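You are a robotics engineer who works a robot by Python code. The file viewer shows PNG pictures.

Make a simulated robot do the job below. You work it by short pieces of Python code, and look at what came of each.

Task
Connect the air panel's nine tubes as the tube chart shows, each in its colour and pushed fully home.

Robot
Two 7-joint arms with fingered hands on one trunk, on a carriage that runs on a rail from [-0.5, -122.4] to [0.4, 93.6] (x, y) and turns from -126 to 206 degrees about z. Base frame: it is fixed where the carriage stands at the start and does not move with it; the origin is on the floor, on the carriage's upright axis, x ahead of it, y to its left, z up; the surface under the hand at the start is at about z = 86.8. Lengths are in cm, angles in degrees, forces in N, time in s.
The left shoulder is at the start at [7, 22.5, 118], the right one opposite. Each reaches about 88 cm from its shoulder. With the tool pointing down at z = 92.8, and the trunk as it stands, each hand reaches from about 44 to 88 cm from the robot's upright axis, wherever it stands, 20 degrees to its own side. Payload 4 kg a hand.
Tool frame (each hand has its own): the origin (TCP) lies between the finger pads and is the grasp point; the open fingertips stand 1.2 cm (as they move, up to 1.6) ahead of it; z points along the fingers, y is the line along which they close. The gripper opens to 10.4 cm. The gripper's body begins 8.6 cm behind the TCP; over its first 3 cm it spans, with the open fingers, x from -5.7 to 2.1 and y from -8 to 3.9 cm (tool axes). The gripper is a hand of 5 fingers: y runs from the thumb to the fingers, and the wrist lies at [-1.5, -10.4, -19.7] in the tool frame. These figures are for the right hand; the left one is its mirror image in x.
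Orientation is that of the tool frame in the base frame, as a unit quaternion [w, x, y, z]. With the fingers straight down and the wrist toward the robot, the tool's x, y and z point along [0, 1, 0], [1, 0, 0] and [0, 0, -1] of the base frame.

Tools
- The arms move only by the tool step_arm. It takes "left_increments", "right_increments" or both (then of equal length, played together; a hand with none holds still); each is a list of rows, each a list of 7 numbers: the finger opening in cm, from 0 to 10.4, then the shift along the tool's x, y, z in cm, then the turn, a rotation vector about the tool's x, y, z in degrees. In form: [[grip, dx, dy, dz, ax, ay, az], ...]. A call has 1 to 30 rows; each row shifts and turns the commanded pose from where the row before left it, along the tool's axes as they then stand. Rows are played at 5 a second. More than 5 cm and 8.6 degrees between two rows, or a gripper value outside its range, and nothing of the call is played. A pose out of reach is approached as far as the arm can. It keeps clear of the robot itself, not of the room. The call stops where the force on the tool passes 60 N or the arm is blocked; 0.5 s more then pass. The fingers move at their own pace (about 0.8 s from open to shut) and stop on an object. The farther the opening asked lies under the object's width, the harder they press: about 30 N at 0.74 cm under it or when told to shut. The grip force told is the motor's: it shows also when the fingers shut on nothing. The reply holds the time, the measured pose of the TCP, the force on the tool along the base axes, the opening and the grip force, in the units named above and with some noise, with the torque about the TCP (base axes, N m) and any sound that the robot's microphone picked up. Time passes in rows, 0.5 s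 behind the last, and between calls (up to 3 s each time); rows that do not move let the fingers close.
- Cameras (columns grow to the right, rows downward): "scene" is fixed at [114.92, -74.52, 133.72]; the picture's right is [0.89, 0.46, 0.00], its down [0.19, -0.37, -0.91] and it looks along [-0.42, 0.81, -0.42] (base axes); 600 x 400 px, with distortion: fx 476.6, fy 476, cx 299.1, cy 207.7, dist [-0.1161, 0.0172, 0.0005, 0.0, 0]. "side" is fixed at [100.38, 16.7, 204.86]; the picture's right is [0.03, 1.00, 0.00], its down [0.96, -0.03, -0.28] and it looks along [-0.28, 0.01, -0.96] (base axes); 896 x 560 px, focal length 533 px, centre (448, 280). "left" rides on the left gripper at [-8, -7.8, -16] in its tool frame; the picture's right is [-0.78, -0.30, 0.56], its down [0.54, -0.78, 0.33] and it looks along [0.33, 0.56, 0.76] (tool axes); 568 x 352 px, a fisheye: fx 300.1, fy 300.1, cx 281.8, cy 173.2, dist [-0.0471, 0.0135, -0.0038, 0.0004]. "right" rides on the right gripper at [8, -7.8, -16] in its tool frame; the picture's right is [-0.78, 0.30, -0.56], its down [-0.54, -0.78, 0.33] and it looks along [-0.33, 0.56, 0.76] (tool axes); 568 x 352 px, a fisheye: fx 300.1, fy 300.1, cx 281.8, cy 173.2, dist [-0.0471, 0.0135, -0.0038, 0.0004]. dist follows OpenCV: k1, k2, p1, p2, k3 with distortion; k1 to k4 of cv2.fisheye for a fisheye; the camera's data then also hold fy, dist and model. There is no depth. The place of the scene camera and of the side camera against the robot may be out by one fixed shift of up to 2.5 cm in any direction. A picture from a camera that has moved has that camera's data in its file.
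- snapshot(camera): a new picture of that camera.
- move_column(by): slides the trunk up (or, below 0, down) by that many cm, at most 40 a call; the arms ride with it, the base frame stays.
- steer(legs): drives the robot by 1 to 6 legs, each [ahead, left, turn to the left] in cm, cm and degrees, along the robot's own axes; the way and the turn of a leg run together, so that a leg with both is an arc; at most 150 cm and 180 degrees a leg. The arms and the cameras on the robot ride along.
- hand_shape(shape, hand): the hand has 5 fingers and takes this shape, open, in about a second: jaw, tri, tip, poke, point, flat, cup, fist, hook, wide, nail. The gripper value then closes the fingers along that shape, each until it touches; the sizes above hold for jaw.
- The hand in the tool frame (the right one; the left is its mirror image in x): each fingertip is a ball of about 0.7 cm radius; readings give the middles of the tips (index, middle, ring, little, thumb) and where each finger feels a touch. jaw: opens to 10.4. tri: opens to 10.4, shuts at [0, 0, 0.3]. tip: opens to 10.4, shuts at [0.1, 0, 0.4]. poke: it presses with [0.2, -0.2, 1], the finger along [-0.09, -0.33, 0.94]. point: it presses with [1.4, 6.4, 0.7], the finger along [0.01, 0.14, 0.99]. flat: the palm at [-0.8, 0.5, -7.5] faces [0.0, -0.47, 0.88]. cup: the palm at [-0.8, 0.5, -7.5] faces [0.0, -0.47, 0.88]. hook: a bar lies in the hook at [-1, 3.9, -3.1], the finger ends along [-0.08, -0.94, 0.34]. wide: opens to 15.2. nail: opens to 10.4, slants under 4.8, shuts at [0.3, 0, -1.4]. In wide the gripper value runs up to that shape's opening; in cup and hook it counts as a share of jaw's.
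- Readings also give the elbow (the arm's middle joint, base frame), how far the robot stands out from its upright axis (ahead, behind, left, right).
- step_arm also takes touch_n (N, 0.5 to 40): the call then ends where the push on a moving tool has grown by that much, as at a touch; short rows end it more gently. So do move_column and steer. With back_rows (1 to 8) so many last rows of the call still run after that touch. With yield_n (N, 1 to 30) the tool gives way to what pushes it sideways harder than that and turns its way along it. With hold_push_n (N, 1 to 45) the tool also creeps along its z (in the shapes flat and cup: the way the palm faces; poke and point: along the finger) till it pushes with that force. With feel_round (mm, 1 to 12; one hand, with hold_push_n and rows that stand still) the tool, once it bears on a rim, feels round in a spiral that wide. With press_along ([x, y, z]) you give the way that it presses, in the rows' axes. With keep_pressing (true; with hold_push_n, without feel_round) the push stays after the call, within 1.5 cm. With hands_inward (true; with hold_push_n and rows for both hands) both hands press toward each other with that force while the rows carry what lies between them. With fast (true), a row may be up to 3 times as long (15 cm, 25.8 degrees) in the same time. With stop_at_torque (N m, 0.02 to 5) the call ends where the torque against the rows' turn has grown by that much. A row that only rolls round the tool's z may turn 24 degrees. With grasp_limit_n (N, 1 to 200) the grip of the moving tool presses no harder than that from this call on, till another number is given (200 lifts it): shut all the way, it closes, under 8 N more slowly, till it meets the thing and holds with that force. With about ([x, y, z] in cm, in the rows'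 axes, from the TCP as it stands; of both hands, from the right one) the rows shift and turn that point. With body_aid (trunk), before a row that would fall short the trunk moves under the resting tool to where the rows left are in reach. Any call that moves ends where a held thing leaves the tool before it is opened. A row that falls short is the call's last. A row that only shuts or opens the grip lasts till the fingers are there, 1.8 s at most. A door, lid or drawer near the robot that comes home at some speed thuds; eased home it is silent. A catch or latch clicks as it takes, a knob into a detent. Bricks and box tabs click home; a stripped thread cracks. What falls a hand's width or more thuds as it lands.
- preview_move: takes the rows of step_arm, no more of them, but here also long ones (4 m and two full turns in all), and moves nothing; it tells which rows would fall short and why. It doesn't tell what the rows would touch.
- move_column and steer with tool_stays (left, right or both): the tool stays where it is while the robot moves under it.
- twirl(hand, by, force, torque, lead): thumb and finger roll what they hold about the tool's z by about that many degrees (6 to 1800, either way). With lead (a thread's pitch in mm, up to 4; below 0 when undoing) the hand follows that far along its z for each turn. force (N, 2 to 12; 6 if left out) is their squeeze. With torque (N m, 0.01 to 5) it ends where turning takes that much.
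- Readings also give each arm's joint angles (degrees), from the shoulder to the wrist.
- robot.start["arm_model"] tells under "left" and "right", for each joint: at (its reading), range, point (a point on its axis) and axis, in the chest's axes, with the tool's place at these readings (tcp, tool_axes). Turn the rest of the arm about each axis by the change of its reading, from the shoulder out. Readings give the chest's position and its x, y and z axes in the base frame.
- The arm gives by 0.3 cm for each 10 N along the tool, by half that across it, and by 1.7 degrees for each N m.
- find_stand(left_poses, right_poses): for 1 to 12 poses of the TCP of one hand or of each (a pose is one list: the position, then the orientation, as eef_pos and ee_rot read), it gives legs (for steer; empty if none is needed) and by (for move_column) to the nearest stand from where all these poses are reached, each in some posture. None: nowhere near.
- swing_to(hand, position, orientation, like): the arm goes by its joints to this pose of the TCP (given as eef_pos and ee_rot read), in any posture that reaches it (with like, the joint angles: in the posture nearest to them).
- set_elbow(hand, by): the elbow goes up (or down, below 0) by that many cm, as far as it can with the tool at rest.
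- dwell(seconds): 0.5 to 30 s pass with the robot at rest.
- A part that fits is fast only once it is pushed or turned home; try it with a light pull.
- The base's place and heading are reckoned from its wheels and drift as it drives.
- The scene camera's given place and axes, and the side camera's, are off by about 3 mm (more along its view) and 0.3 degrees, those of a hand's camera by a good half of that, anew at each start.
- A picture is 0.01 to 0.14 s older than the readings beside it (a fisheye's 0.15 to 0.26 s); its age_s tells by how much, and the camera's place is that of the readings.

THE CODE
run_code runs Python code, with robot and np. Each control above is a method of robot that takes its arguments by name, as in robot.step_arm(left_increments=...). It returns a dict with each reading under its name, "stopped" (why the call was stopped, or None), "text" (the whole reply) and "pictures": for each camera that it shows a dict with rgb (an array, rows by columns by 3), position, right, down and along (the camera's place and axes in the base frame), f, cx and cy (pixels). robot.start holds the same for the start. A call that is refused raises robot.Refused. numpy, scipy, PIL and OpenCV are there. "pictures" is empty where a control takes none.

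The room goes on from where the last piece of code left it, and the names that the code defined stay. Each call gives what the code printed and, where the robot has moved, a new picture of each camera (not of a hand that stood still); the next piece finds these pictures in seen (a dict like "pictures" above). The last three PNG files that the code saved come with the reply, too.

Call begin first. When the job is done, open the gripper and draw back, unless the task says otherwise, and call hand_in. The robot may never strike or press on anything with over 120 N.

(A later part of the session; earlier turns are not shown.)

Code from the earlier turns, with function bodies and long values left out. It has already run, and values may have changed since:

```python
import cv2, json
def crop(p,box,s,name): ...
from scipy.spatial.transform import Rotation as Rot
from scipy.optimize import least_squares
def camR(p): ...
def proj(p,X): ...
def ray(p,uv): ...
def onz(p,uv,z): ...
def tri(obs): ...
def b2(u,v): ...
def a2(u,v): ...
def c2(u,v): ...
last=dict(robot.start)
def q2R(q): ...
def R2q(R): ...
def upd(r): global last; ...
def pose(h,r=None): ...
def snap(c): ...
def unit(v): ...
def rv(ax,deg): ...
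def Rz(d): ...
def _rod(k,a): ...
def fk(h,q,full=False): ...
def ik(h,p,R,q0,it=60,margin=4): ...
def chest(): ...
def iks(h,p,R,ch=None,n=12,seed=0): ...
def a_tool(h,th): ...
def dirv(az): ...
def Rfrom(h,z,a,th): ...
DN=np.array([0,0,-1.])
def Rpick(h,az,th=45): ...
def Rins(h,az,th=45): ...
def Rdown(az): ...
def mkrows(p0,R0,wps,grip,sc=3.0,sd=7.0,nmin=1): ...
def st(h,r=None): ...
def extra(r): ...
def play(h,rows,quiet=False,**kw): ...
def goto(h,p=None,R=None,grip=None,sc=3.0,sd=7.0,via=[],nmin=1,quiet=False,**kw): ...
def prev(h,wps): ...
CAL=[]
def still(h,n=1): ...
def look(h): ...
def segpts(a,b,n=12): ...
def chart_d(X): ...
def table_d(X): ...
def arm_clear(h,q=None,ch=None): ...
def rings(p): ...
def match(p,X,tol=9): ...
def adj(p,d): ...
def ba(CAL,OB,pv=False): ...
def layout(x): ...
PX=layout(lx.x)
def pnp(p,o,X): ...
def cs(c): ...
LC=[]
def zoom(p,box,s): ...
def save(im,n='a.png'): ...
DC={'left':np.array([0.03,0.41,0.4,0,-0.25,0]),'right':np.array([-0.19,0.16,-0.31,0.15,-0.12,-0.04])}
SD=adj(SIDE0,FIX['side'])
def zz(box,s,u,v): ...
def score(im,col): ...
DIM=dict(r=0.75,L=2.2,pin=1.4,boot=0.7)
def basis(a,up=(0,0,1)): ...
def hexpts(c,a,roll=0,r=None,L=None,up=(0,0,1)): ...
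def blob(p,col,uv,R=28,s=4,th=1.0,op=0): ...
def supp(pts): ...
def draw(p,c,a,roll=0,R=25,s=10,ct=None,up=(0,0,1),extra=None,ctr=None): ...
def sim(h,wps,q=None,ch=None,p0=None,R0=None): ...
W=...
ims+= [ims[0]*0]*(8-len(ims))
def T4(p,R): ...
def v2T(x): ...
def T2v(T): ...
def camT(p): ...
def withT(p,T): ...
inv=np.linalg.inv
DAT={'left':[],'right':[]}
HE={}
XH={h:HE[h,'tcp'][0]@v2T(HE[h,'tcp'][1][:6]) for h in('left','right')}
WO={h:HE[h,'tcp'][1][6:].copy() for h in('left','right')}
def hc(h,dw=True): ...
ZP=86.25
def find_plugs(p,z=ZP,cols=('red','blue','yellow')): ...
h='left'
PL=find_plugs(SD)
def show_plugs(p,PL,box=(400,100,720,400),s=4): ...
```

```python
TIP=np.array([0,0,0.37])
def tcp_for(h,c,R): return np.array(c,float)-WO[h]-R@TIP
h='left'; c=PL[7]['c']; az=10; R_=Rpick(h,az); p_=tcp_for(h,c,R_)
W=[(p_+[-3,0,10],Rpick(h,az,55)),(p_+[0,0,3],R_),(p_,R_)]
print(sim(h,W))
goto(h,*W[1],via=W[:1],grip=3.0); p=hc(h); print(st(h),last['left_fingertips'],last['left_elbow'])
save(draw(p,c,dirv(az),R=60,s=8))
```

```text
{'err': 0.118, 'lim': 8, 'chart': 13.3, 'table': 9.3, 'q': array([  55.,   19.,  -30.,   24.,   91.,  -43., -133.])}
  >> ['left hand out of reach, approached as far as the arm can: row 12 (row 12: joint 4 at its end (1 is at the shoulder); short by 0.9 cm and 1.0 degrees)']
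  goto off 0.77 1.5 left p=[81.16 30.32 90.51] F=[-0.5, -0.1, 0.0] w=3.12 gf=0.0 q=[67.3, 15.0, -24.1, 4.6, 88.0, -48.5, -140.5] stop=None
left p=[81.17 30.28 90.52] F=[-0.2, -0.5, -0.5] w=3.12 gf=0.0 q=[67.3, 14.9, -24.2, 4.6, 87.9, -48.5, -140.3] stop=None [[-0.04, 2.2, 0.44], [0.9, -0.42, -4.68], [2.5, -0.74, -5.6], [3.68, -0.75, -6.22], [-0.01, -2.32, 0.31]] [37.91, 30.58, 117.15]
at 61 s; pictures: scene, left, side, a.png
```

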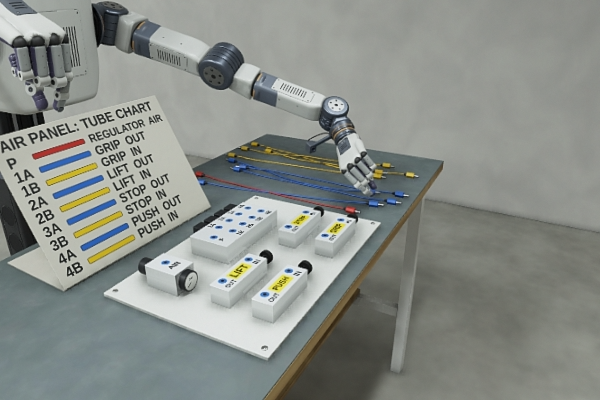

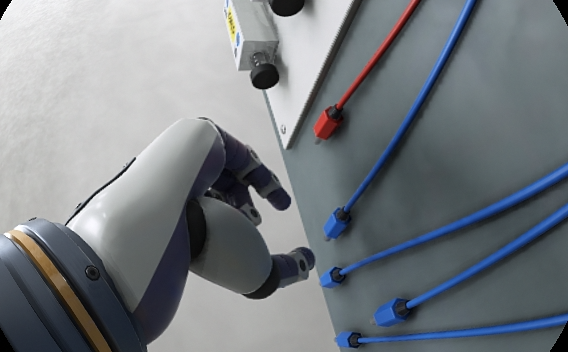

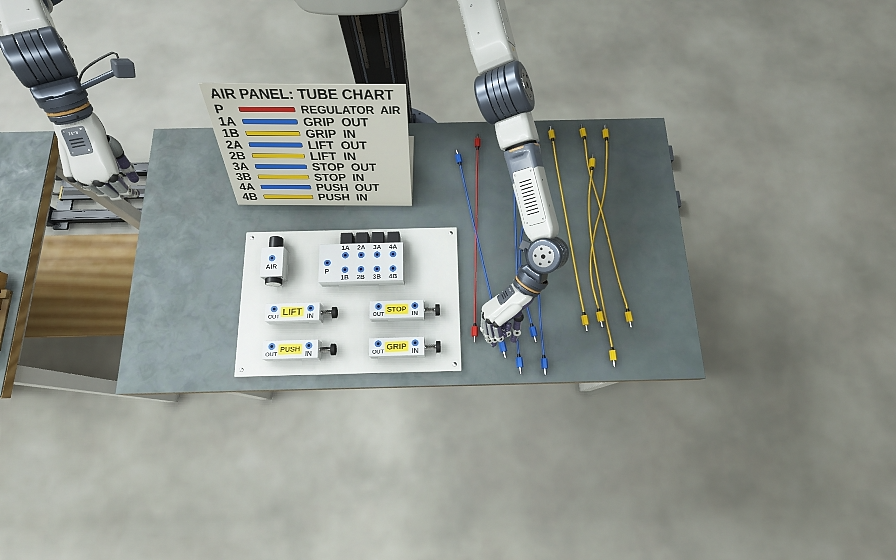

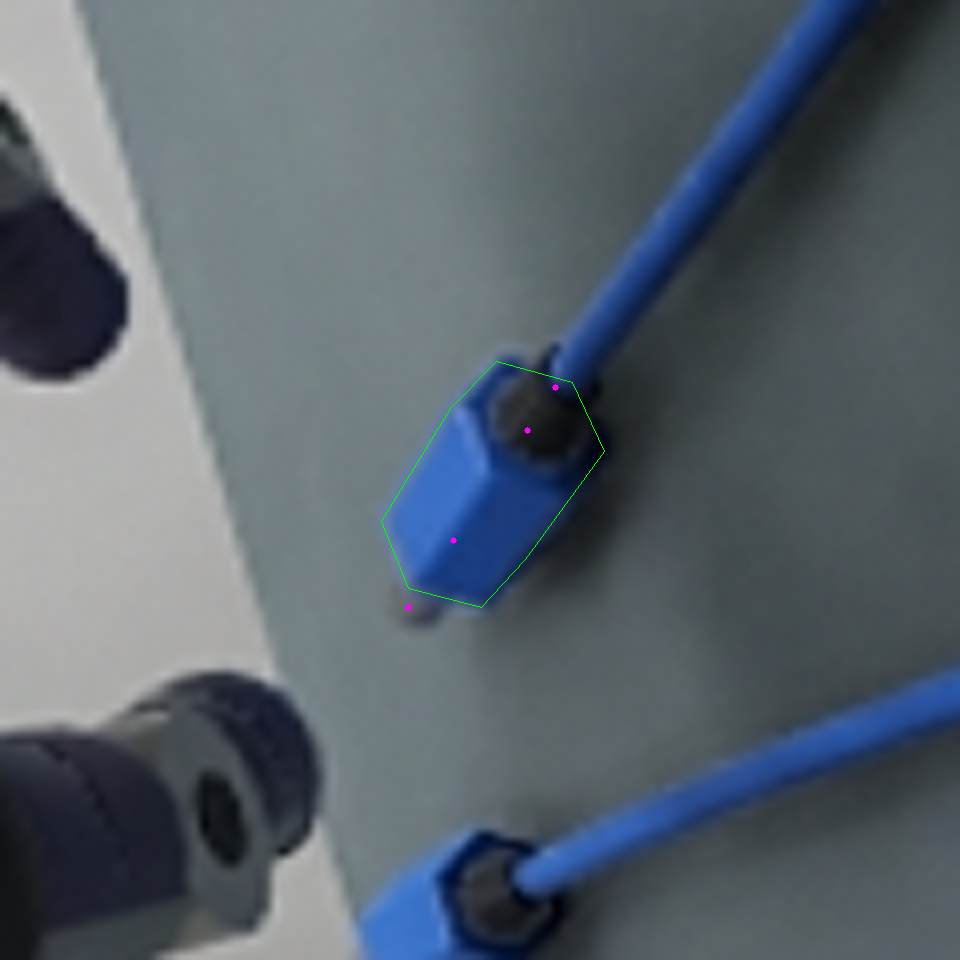

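```python
c_,Rc_=chest()
for hh in('left','right'): print(hh,sim(hh,[pose(hh)],ch=(c_+[0,0,-10],Rc_)))
r=upd(robot.move_column(by=-10,tool_stays='both')); print(extra(r),st('left'),st('right'),arm_clear('left'),arm_clear('right'))
print(sim(h,[(p_,R_)]))
goto(h,p_+[0,0,1.2],R_); print(st(h))
r=goto(h,p_+[0,0,-0.6],R_,sc=0.15,touch_n=2); print(r['text']); print(p_)
p=hc(h); save(draw(p,c,dirv(az),R=60,s=8,extra=[pose(h)[0]+WO[h]+pose(h)[1]@np.array(last['left_fingertips'][i]) for i in(0,4)]))
```

```text
left {'err': 0.103, 'lim': 2, 'chart': 11.9, 'table': 13.2, 'q': array([  77.,   16.,  -28.,    4.,   84.,  -58., -131.])}
right {'err': 0.0, 'lim': 12, 'chart': 12.2, 'table': 29.5, 'q': array([ 109.,   61.,  -75.,   90.,  -93.,   87., -160.])}
[] left p=[81.43 30.39 90.63] F=[-0.7, 0.8, 0.4] w=3.12 gf=0.1 q=[68.9, 14.6, -27.1, 2.1, 91.3, -48.7, -141.6] stop=None right p=[ 57.88 -34.78 122.01] F=[0.2, 0.9, -0.3] w=1.0 gf=0.0 q=[99.6, 67.3, -78.2, 99.2, -96.9, 75.3, -157.2] stop=None (13.3, 13.0) (18.1, 37.6)
{'err': 0.106, 'lim': 22, 'chart': 14.1, 'table': 9.2, 'q': array([  56.,   19.,  -32.,   24.,   92.,  -43., -132.])}
  >> ['left hand out of reach, approached as far as the arm can: row 1 (row 1: the arm is stretched; short by 2.2 cm and 1.0 degrees)']
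  goto off 2.09 1.0 left p=[81.24 30.3  90.19] F=[0.6, 0.6, 0.8] w=3.12 gf=0.1 q=[65.6, 16.1, -29.7, 8.6, 92.3, -47.7, -138.2] stop=None
left p=[81.24 30.3  90.19] F=[0.6, 0.6, 0.8] w=3.12 gf=0.1 q=[65.6, 16.1, -29.7, 8.6, 92.3, -47.7, -138.2] stop=None
  >> ['left hand out of reach, approached as far as the arm can: row 3 (row 3: the arm is stretched; short by 0.3 cm and 0.0 degrees)']
  goto off 3.6 1.2 left p=[81.28 30.14 89.92] F=[-0.6, 0.1, -0.5] w=3.12 gf=0.0 q=[64.9, 16.1, -29.6, 9.4, 92.3, -47.5, -138.0] stop=None
time: 63.4
left_eef_pos: [81.28, 30.14, 89.92]
left_ee_rot: [-0.031, 0.924, 0.081, 0.372]
left_ft_force: [-0.6, 0.1, -0.5]
left_wrist_torque: [0.0, 0.01, 0.01]
left_grip_width: 3.12
left_gripper_force: 0.0
left_shape: tip
left_fingertips: [[-0.04, 2.2, 0.44], [0.9, -0.42, -4.68], [2.5, -0.74, -5.6], [3.68, -0.75, -6.22], [-0.01, -2.32, 0.31]]
left_joint angles: [64.9, 16.1, -29.6, 9.4, 92.3, -47.5, -138.0]
left_elbow: [37.63, 30.55, 115.66]
left hand out of reach, approached as far as the arm can: row 3 (row 3: the arm is stretched; short by 0.3 cm and 0.0 degrees)
right_eef_pos: [57.86, -34.82, 121.99]
right_ee_rot: [-0.001, 0.642, 0.767, 0.002]
right_ft_force: [-0.7, 1.2, 0.4]
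right_wrist_torque: [-0.01, 0.0, 0.0]
right_grip_width: 1.0
right_gripper_force: 0.1
right_shape: tip
right_fingertips: [[-0.05, 1.35, 0.45], [-0.87, -0.47, -4.68], [-2.43, -0.62, -5.56], [-3.71, -0.72, -6.17], [0.03, -1.4, 0.3]]
right_joint angles: [99.4, 67.4, -78.3, 99.3, -97.0, 75.0, -157.1]
right_elbow: [21.57, -53.36, 131.08]
left joints allow a turn about the tool's z of: [0.0, -110.0]
trunk travel left (down, up): [-77.6, 16.4]
robot x, y, heading: [0.2, 0.06, -0.1]
stands out: [83.0, 22.8, 115.6, 144.5]
chest position: [-0.02, 0.0, 128.13]
chest axes: [[1.0, 0.0, -0.0001], [0.0, 1.0, 0.0002], [0.0001, -0.0002, 1.0]]
[81.67 30.46 86.95]
at 64 s; pictures: scene, left, side, a.png
```

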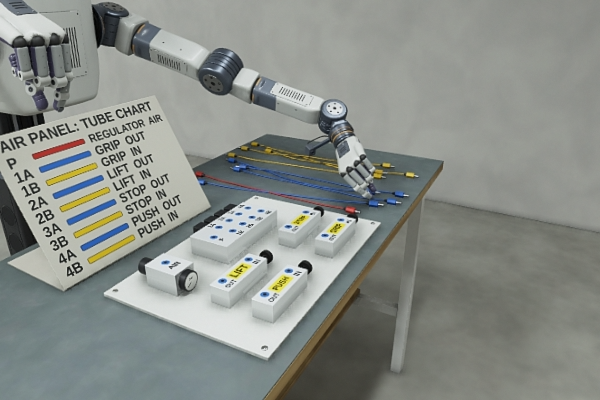

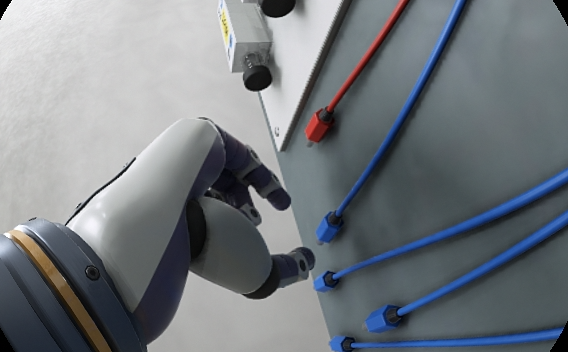

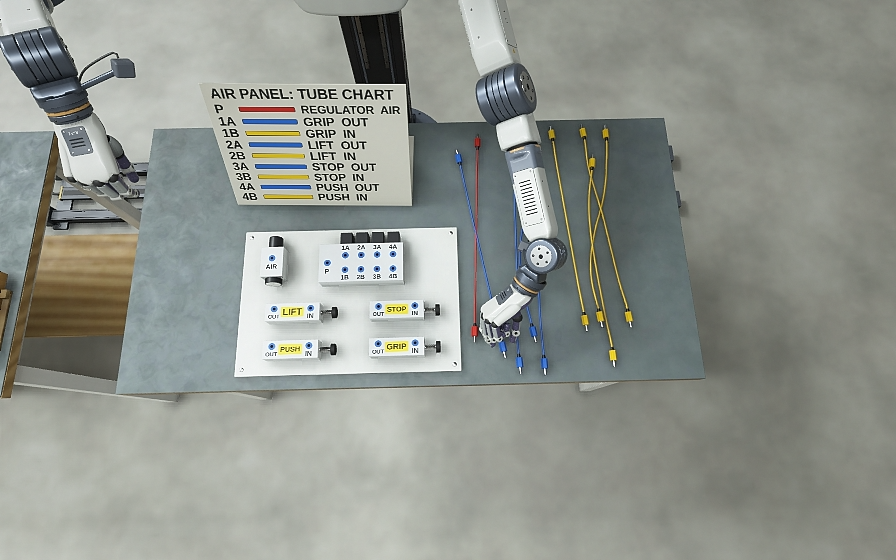

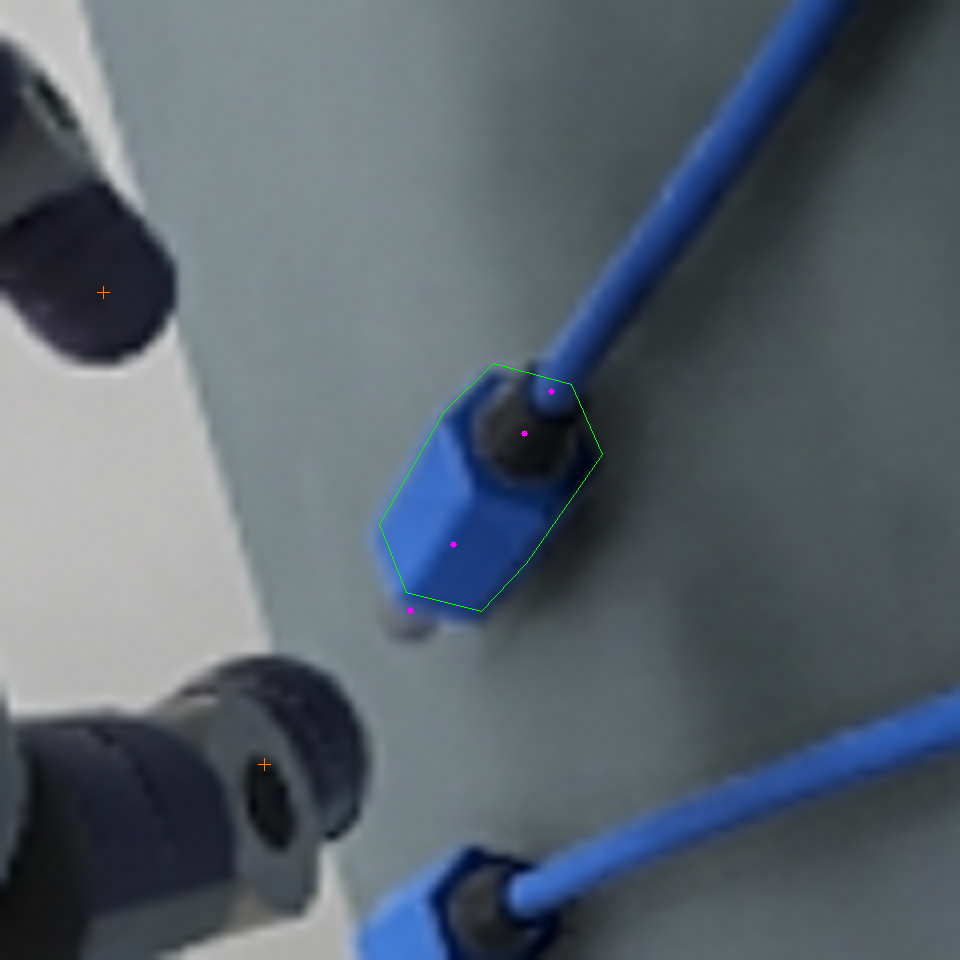

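```python
import re
def extra(r):
    out=[]
    for l in r['text'].split('\n'):
        if re.match(r'(time|(left|right)_(eef_pos|ee_rot|ft_force|wrist_torque|grip_width|gripper_force|shape|fingertips|joint angles|elbow|mean force)|trunk travel|robot x, y|stands out|chest |(left|right) joints allow)',l): continue
        out.append(l)
    return out
goto(h,[75,30,104],Rpick(h,az,52))
r=upd(robot.move_column(by=-10)); print(extra(r),r['chest position'],st('left'),st('right'),arm_clear('left'),arm_clear('right'))
print(sim(h,[(p_+[0,0,4],R_),(p_,R_)]))
goto(h,p_+[0,0,1.4],R_,via=[(p_+[0,0,4],R_)]); print(st(h))
r=goto(h,p_+[0,0,-0.6],R_,sc=0.15,touch_n=2); print(r['text']); print(p_)
def tips(h): 
    p,R=pose(h); return [p+WO[h]+R@np.array(last[h+'_fingertips'][i]) for i in(0,4)]
p=hc(h); save(draw(p,c,dirv(az),R=60,s=8,extra=tips(h)))
```

```text
[] [-0.1, 0.06, 118.11] left p=[74.95 29.77 94.01] F=[0.2, -0.2, 0.2] w=3.12 gf=0.0 q=[55.8, 36.4, -34.5, 64.4, 77.6, -61.0, -87.6] stop=None right p=[ 57.8  -34.87 112.17] F=[-0.5, 0.4, 0.2] w=1.0 gf=0.1 q=[100.1, 67.4, -79.2, 99.3, -96.8, 74.8, -157.1] stop=None (18.8, 10.9) (12.4, 28.1)
{'err': 0.0, 'lim': 31, 'chart': 15.1, 'table': 9.2, 'q': array([  61.,   23.,  -31.,   33.,   83.,  -50., -117.])}
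left p=[81.72 30.59 88.16] F=[0.8, 0.8, -0.7] w=3.12 gf=0.1 q=[60.6, 24.3, -31.0, 35.9, 81.6, -51.6, -114.6] stop=None
  >> ['left_touch: [-, -, -, -, [-0.35, -2.57, 1.15]]', "stopped in row 12 (left hand): the force on the tool changed by as much as was asked; the commanded pose now lies on the row's line, as far along as the tool got"]
  goto off 0.7 0.1 left p=[81.52 30.48 87.03] F=[0.1, -0.6, -0.6] w=3.13 gf=0.1 q=[60.2, 23.6, -30.6, 34.4, 81.8, -50.9, -116.3] stop=stopped in row 12 (left hand): the force on the tool changed by as much as was asked; the commanded pose now lies on the row's line, as far along as the tool got
time: 71.8
left_eef_pos: [81.52, 30.48, 87.03]
left_ee_rot: [-0.033, 0.92, 0.08, 0.382]
left_ft_force: [0.1, -0.6, -0.6]
left_wrist_torque: [0.01, -0.02, 0.0]
left_grip_width: 3.13
left_gripper_force: 0.1
left_shape: tip
left_fingertips: [[-0.04, 2.2, 0.44], [0.9, -0.42, -4.68], [2.5, -0.74, -5.6], [3.68, -0.75, -6.22], [-0.01, -2.32, 0.31]]
left_touch: [-, -, -, -, [-0.35, -2.57, 1.15]]
left_joint angles: [60.2, 23.6, -30.6, 34.4, 81.8, -50.9, -116.3]
left_elbow: [35.03, 35.08, 103.92]
right_eef_pos: [57.88, -34.91, 112.16]
right_ee_rot: [-0.001, 0.642, 0.767, 0.002]
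right_ft_force: [0.0, -0.3, 0.5]
right_wrist_torque: [0.0, -0.02, 0.0]
right_grip_width: 1.0
right_gripper_force: 0.1
right_shape: tip
right_fingertips: [[-0.05, 1.35, 0.45], [-0.87, -0.47, -4.68], [-2.43, -0.62, -5.56], [-3.71, -0.72, -6.17], [0.03, -1.4, 0.3]]
right_joint angles: [100.0, 67.5, -79.2, 99.3, -96.8, 74.7, -157.1]
right_elbow: [21.59, -53.07, 121.15]
left joints allow a turn about the tool's z of: [20.0, -100.0]
trunk travel left (down, up): [-67.7, 26.3]
robot x, y, heading: [0.2, 0.06, -0.1]
stands out: [83.4, 22.8, 115.6, 144.5]
chest position: [-0.08, 0.04, 118.11]
chest axes: [[1.0, 0.0, 0.0002], [0.0, 1.0, 0.0001], [-0.0002, -0.0001, 1.0]]
stopped in row 12 (left hand): the force on the tool changed by as much as was asked; the commanded pose now lies on the row's line, as far along as the tool got
[81.67 30.46 86.95]
at 72 s; pictures: scene, right, left, side, a.png
```

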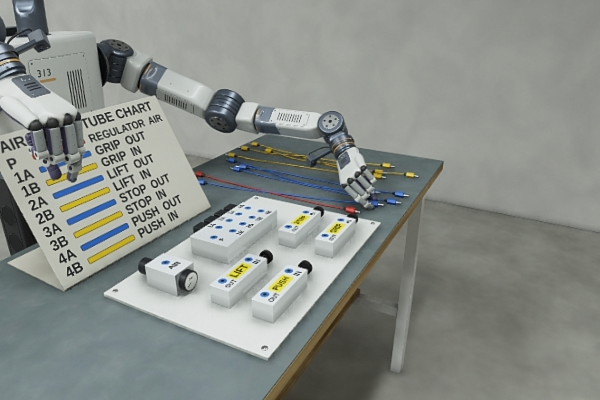

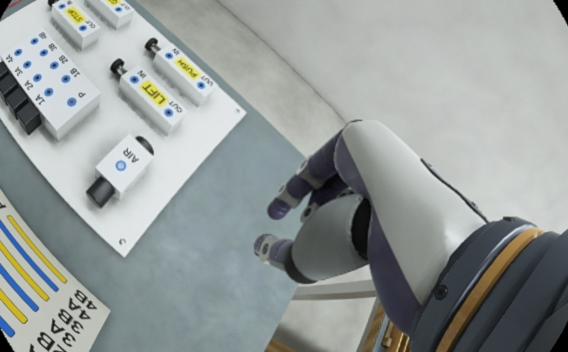

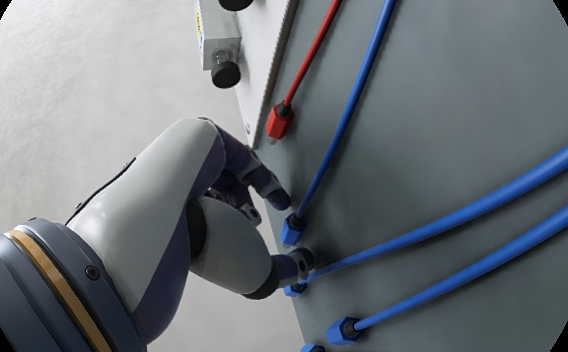

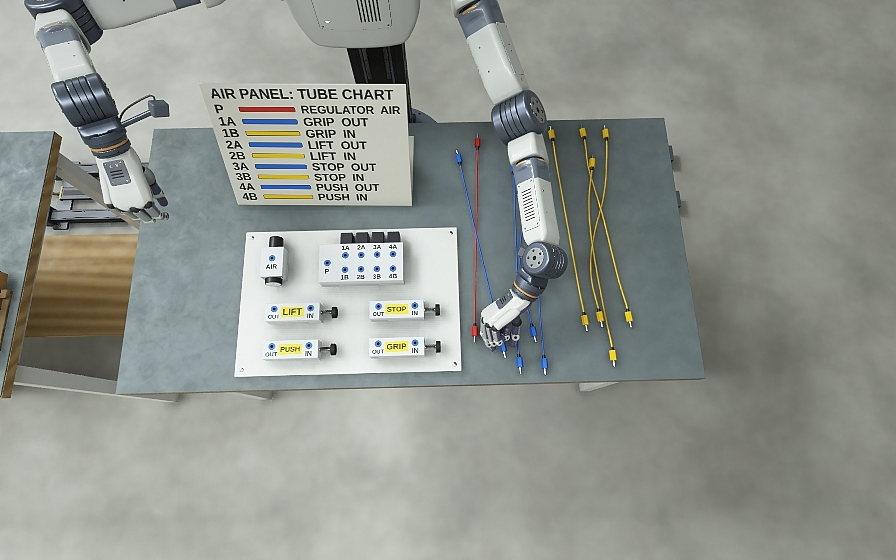

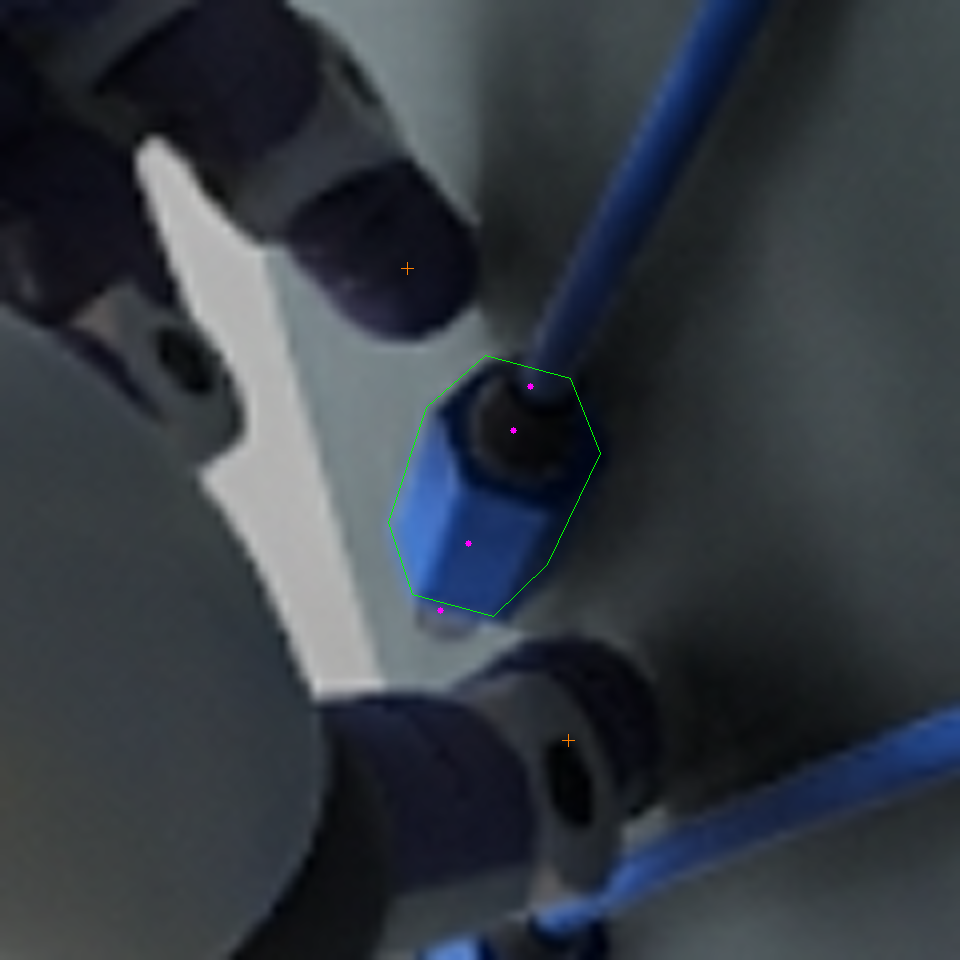

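```python
r=play(h,[[0,0,0,0,0,0,0]]*3,grasp_limit_n=12); print(r['text'][:700])
p1=hc(h)
p0_,R0_=pose(h)
r=goto(h,p0_+[0,0,3],sc=0.5); print(st(h),last['left_fingertips'],last.get('left_touch'))
p2=hc(h)
r=play(h,[[0,0,0,0,0,0,0]]*3,grasp_limit_n=30); print(st(h),last['left_fingertips'],last.get('left_touch'))
p3=hc(h)
save(np.hstack([zoom(q,(245,180,335,280),6) for q in(p1,p2,p3)]))
```

```text
>> ['left_touch: [[-0.18, 0.54, 0.48], -, -, -, [-0.25, -0.86, 0.44]]']
time: 74.0
left_eef_pos: [81.61, 30.46, 87.06]
left_ee_rot: [-0.032, 0.92, 0.08, 0.382]
left_ft_force: [0.1, -0.9, 1.3]
left_mean force: [0.11, -0.13, 1.29]
left_wrist_torque: [-0.05, -0.02, 0.02]
left_grip_width: 0.95
left_gripper_force: 5.5
left_shape: tip
left_fingertips: [[-0.14, 1.11, 0.38], [0.9, -0.42, -5.02], [2.49, -0.68, -6.07], [3.56, -0.81, -6.58], [-0.02, -1.45, 0.25]]
left_touch: [[-0.18, 0.54, 0.48], -, -, -, [-0.25, -0.86, 0.44]]
left_joint angles: [60.2, 23.6, -30.5, 34.4, 81.9, -50.9, -116.3]
left_elbow: [35.03, 35.08, 103.92]
right_eef_pos: [57.88, -34.92, 112.16]
right_ee_rot: [-0.001, 0.642, 0.767, 0.002]
right_ft_force: [-0.3, -0.7, 0.3]
right_mean force: [0.02, -0.04, 
  >> ['stopped in row 5 (left hand): the held thing left the tool; the commanded pose is now the measured one']
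  goto off 1.31 0.1 left p=[81.61 30.55 88.75] F=[0.6, -0.2, 0.1] w=0.0 gf=5.1 q=[60.9, 24.3, -30.8, 36.4, 80.8, -52.0, -113.8] stop=stopped in row 5 (left hand): the held thing left the tool; the commanded pose is now the measured one
left p=[81.61 30.55 88.75] F=[0.6, -0.2, 0.1] w=0.0 gf=5.1 q=[60.9, 24.3, -30.8, 36.4, 80.8, -52.0, -113.8] stop=stopped in row 5 (left hand): the held thing left the tool; the commanded pose is now the measured one [[-0.13, 0.62, 0.41], [0.82, -0.29, -4.59], [2.44, -0.74, -5.49], [3.62, -0.93, -6.23], [0.0, -0.71, 0.3]] [[-0.26, 0.64, 0.51], None, None, None, [-0.28, -0.9, 0.53]]
left p=[81.58 30.56 88.77] F=[-0.5, -0.4, -0.5] w=0.0 gf=29.8 q=[60.8, 24.4, -30.8, 36.4, 80.8, -51.9, -113.8] stop=None [[-0.53, -1.66, -0.51], [0.86, -0.01, -5.84], [2.55, -0.58, -6.54], [3.74, -0.59, -7.06], [0.62, 1.1, -0.46]] [[-0.26, 0.64, 0.51], None, None, None, [-0.28, -0.9, 0.53]]
at 78 s; pictures: scene, left, side, a.png
```

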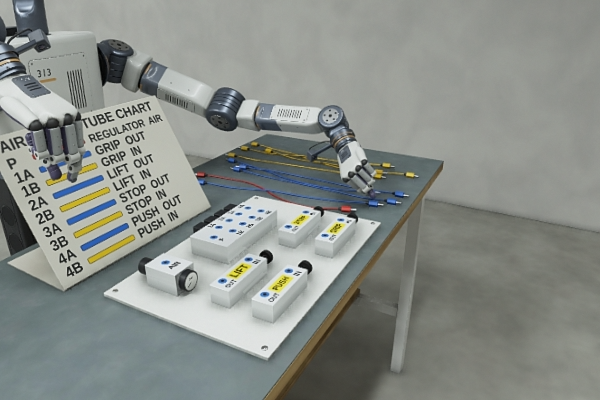

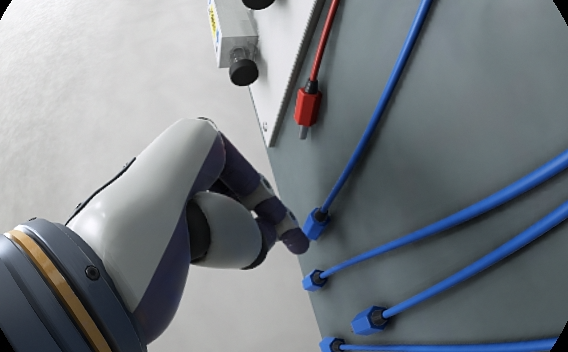

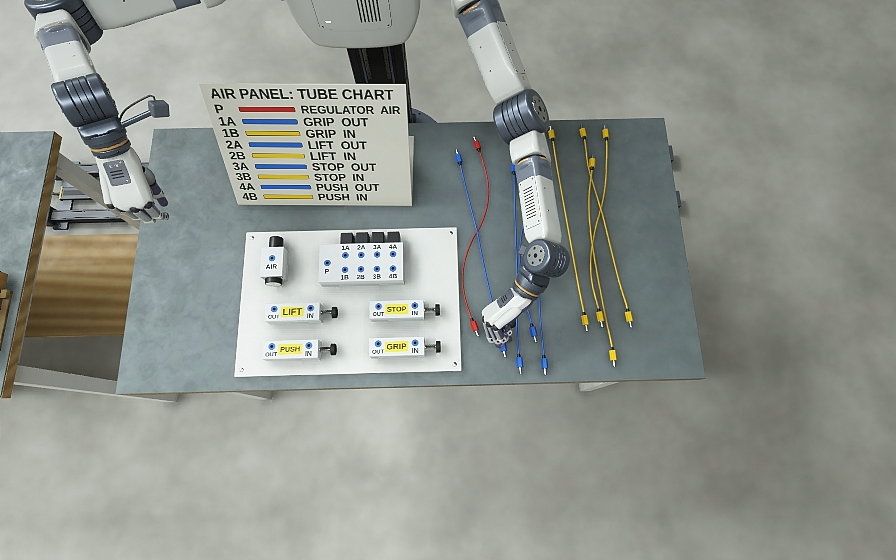

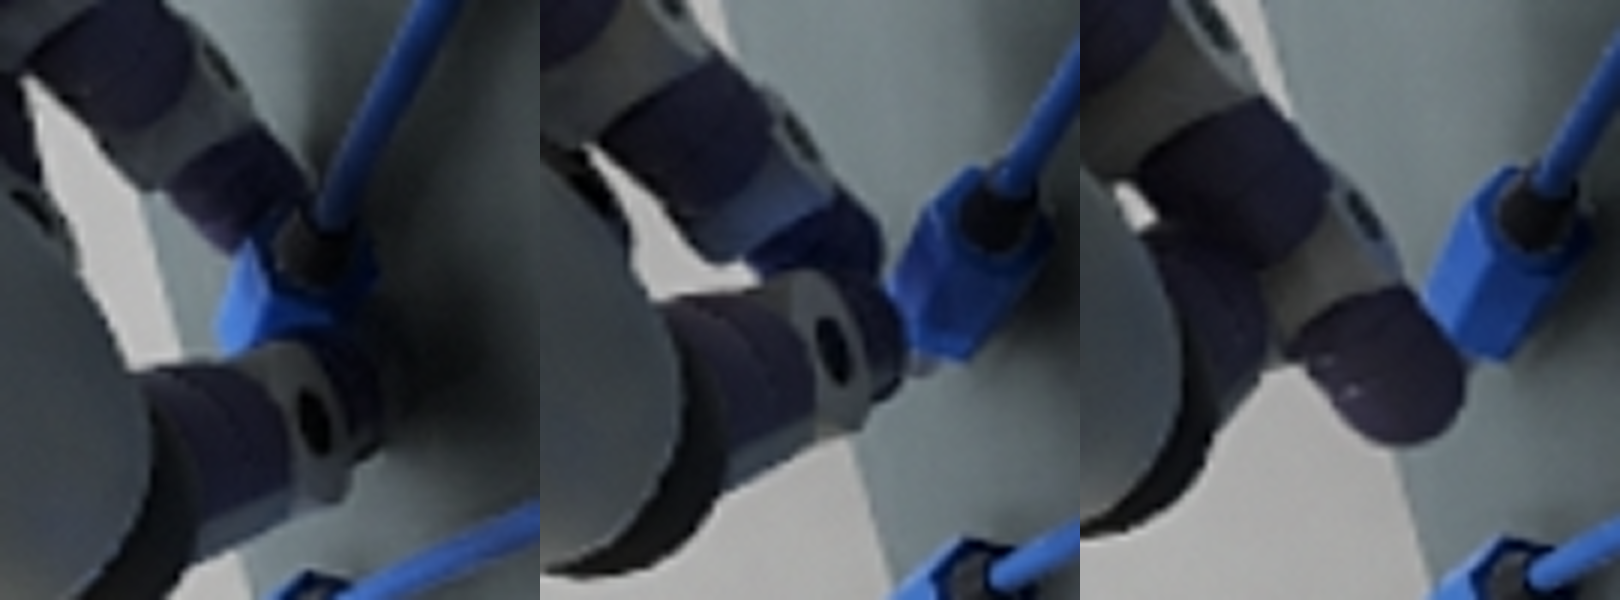

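```python
r=play(h,[[3,0,0,0,0,0,0]]*2); print(st(h),last['left_fingertips'])
save(np.vstack([np.hstack([p['rgb'],p1['rgb']]),np.hstack([p2['rgb'],p3['rgb']])]))
S1=cs('side'); save(np.hstack([zoom(SD,(430,120,560,390),4),zoom(S1,(430,120,560,390),4)]),'b.png')
```

```text
left p=[81.58 30.56 88.77] F=[-0.1, -0.1, 0.2] w=3.18 gf=0.1 q=[60.8, 24.3, -30.8, 36.4, 80.8, -51.9, -113.8] stop=None [[0.07, 2.19, 0.33], [0.85, -0.3, -4.77], [2.54, -0.72, -5.5], [3.7, -0.79, -6.24], [-0.03, -2.33, 0.3]]
at 80 s; pictures: scene, left, side, a.png, b.png
```

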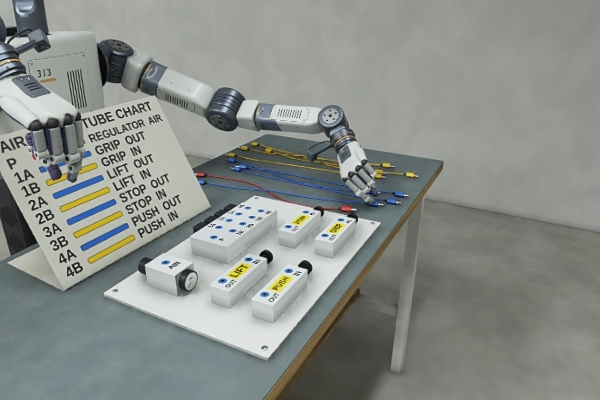

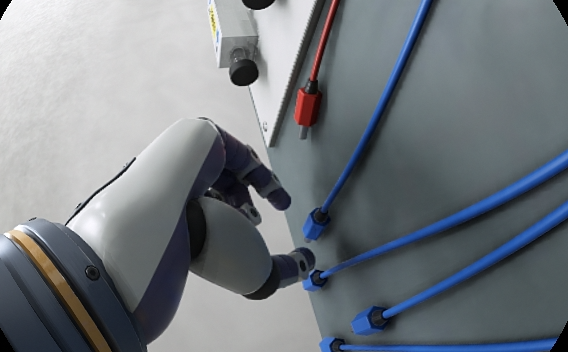

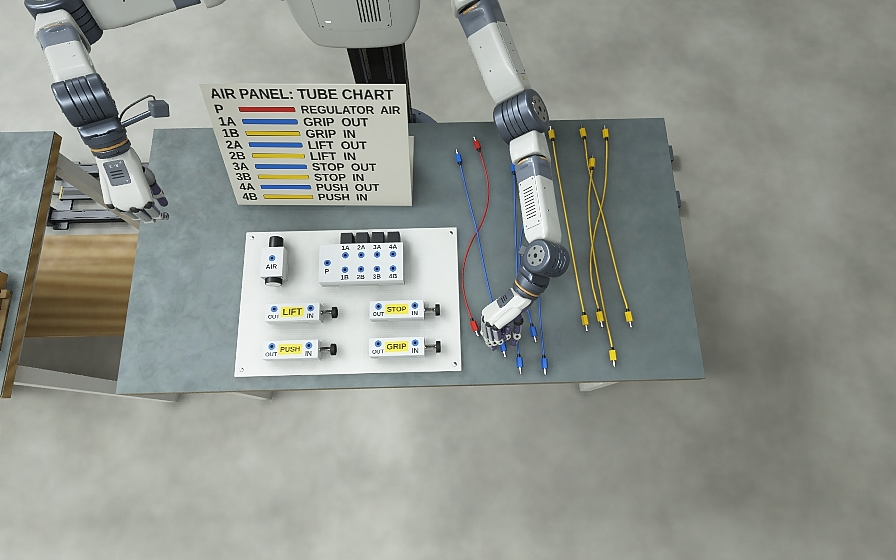

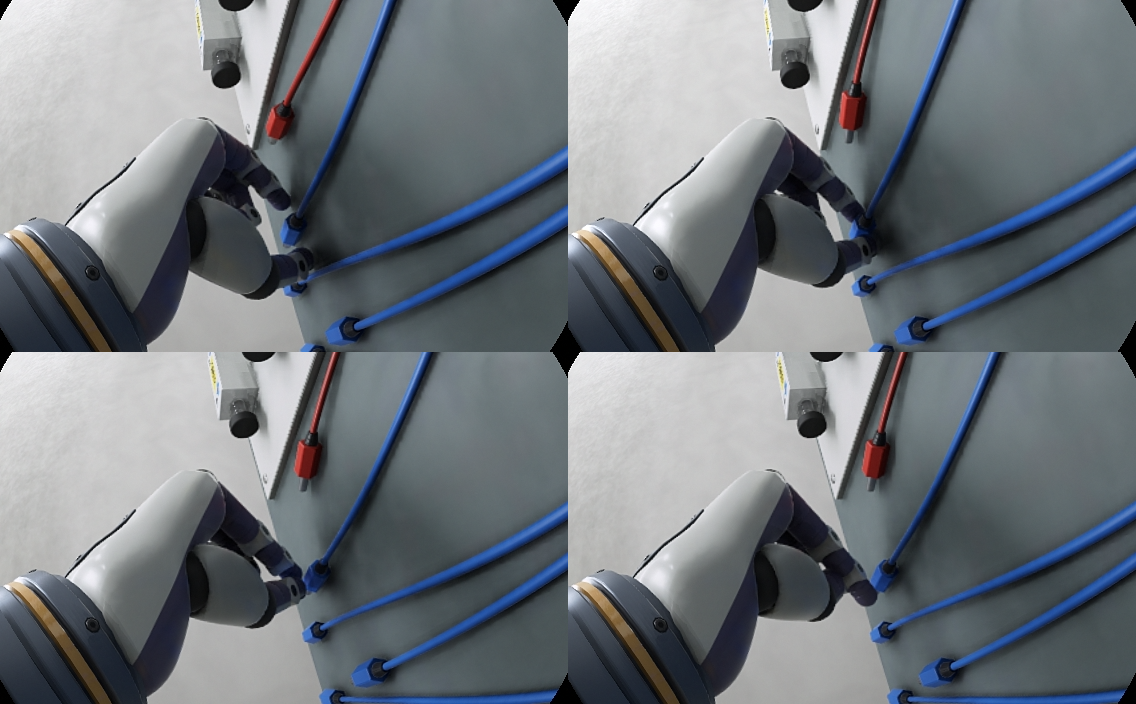

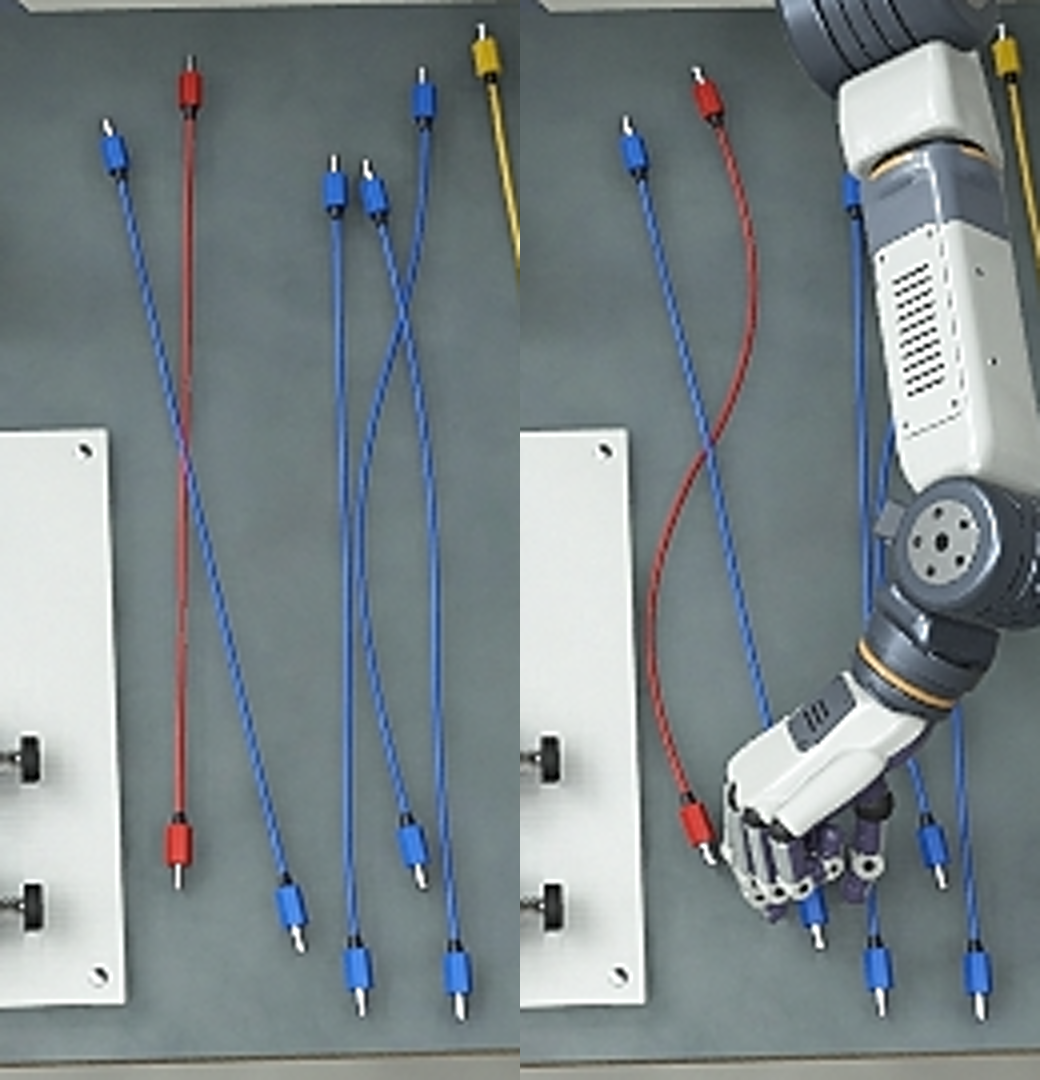

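```python
goto(h,pose(h)[0]+[-2,0,6])
r=upd(robot.hand_shape(shape='nail',hand='left')); print(extra(r),last['left_fingertips'])
ims=[]
for g in(4.0,2.5,1.3):
    play(h,[[g,0,0,0,0,0,0]]*2); print(g,last['left_grip_width'],last['left_fingertips']); ims.append(zoom(hc(h),(200,130,340,310),4))
save(np.hstack(ims))
```

```text
[] [[-0.06, 5.86, 0.09], [0.85, -0.3, -4.77], [2.54, -0.72, -5.5], [3.7, -0.79, -6.24], [-0.01, -5.9, 0.25]]
4.0 4.02 [[-0.15, 2.75, -1.39], [0.85, -0.3, -4.77], [2.54, -0.72, -5.5], [3.7, -0.79, -6.24], [-0.2, -2.84, -1.42]]
2.5 2.31 [[-0.26, 1.68, -1.51], [0.9, -0.44, -4.85], [2.55, -0.76, -5.63], [3.6, -0.8, -6.28], [-0.25, -1.84, -1.61]]
1.3 1.2 [[-0.33, 1.38, -1.35], [0.9, -0.42, -4.69], [2.49, -0.67, -5.45], [3.6, -0.82, -6.19], [-0.29, -1.36, -1.44]]
at 88 s; pictures: scene, left, side, a.png
```

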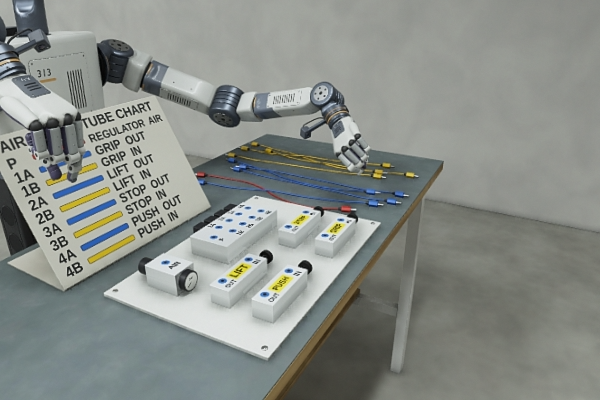

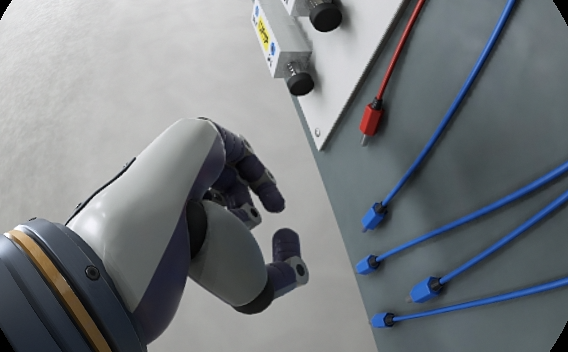

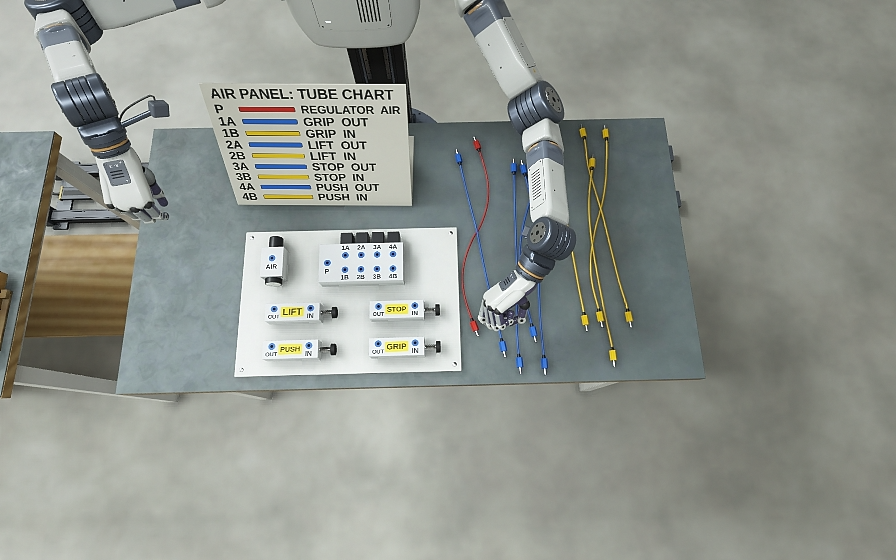

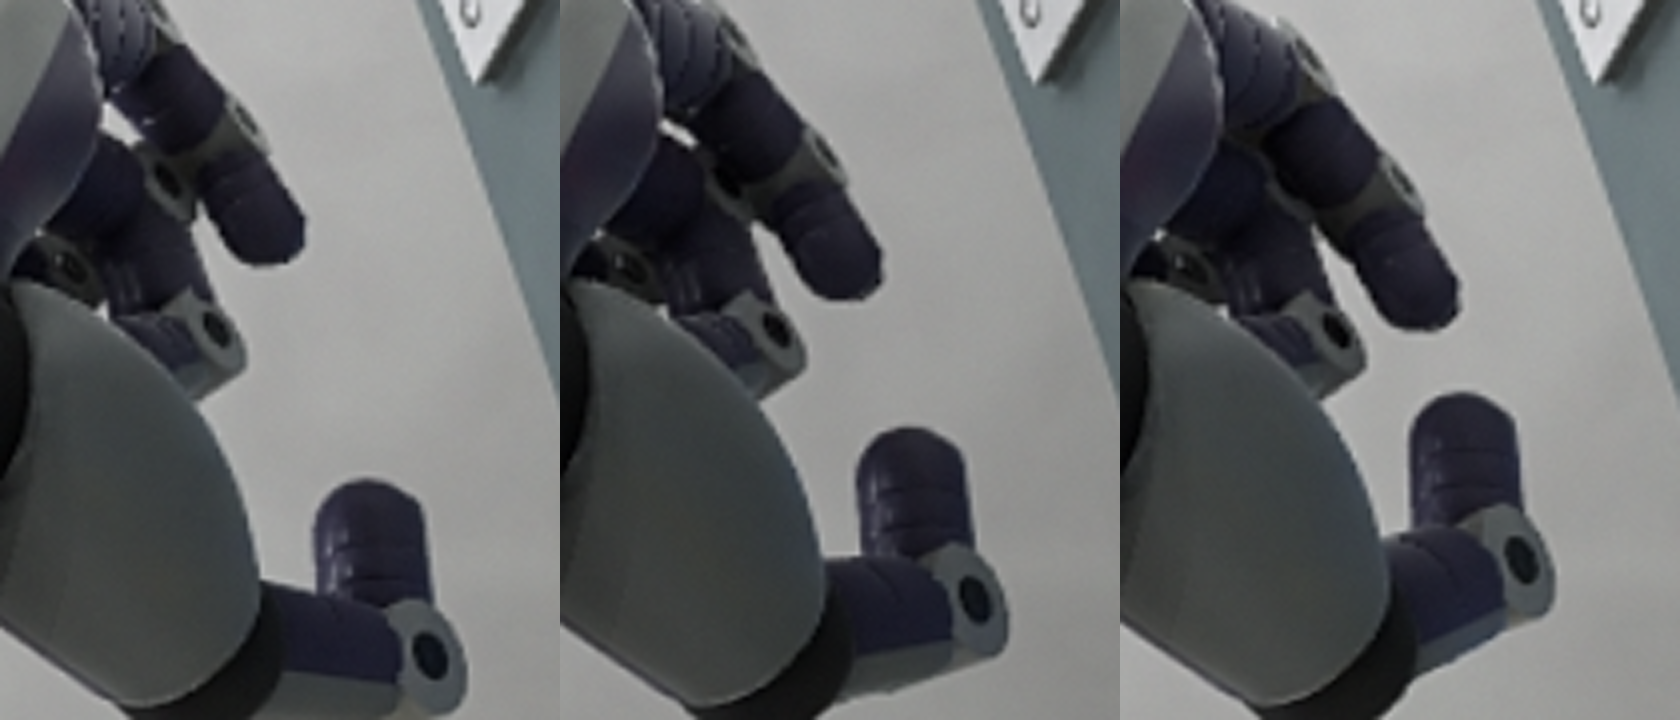

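```python
upd(robot.hand_shape(shape='tip',hand='left')); play(h,[[2.6,0,0,0,0,0,0]]*2)
def fit_table(p,col,c,az,z=ZP,R=30,show=True,free_z=False):
    ct=blob(p,col,proj(p,c)[0],R=R,op=0)
    def f(x): return np.r_[supp(proj(p,hexpts(np.array([x[0],x[1],z+x[3]]),dirv(x[2]))))-supp(ct),(x[:2]-c[:2])/0.5,(x[2]-az)/15,x[3]/(0.1 if free_z else 0.001)]
    s=least_squares(f,[c[0],c[1],az,0],loss='soft_l1',f_scale=.5); c2_=np.array([s.x[0],s.x[1],z+s.x[3]])
    return c2_,s.x[2],np.abs(s.fun[:36]).mean(),draw(p,c2_,dirv(s.x[2]),ct=ct,R=R,s=8)
DIM.update(r=0.72,L=2.1)
p=hc(h); c,az,e,z=fit_table(p,'blue',c,10); print(c,az,e)
def Rpick2(h,az,th=45,roll=3):
    R=Rpick(h,az,th); y=R[:,1]; ax=np.cross(y,DN); return rv(ax,roll)@R
R_=Rpick2(h,az); p_=tcp_for(h,c,R_); print(p_,R_[:,1])
goto(h,p_+[0,0,1.5],R_,via=[(p_+[0,0,4],R_)],grip=2.6)
p=hc(h); c_2,az2,e,z2=fit_table(p,'blue',c,az,free_z=True); print(c_2,az2,e)
save(np.hstack([z,z2]))
```

```text
[81.96 30.78 86.25] 10.303406029602739 0.4904559329717509
[81.74 30.57 86.95] [ 0.18 -0.98 -0.05]
[82.02 30.69 86.19] 8.20687369433284 0.2993782328892449
at 93 s; pictures: scene, left, side, a.png
```

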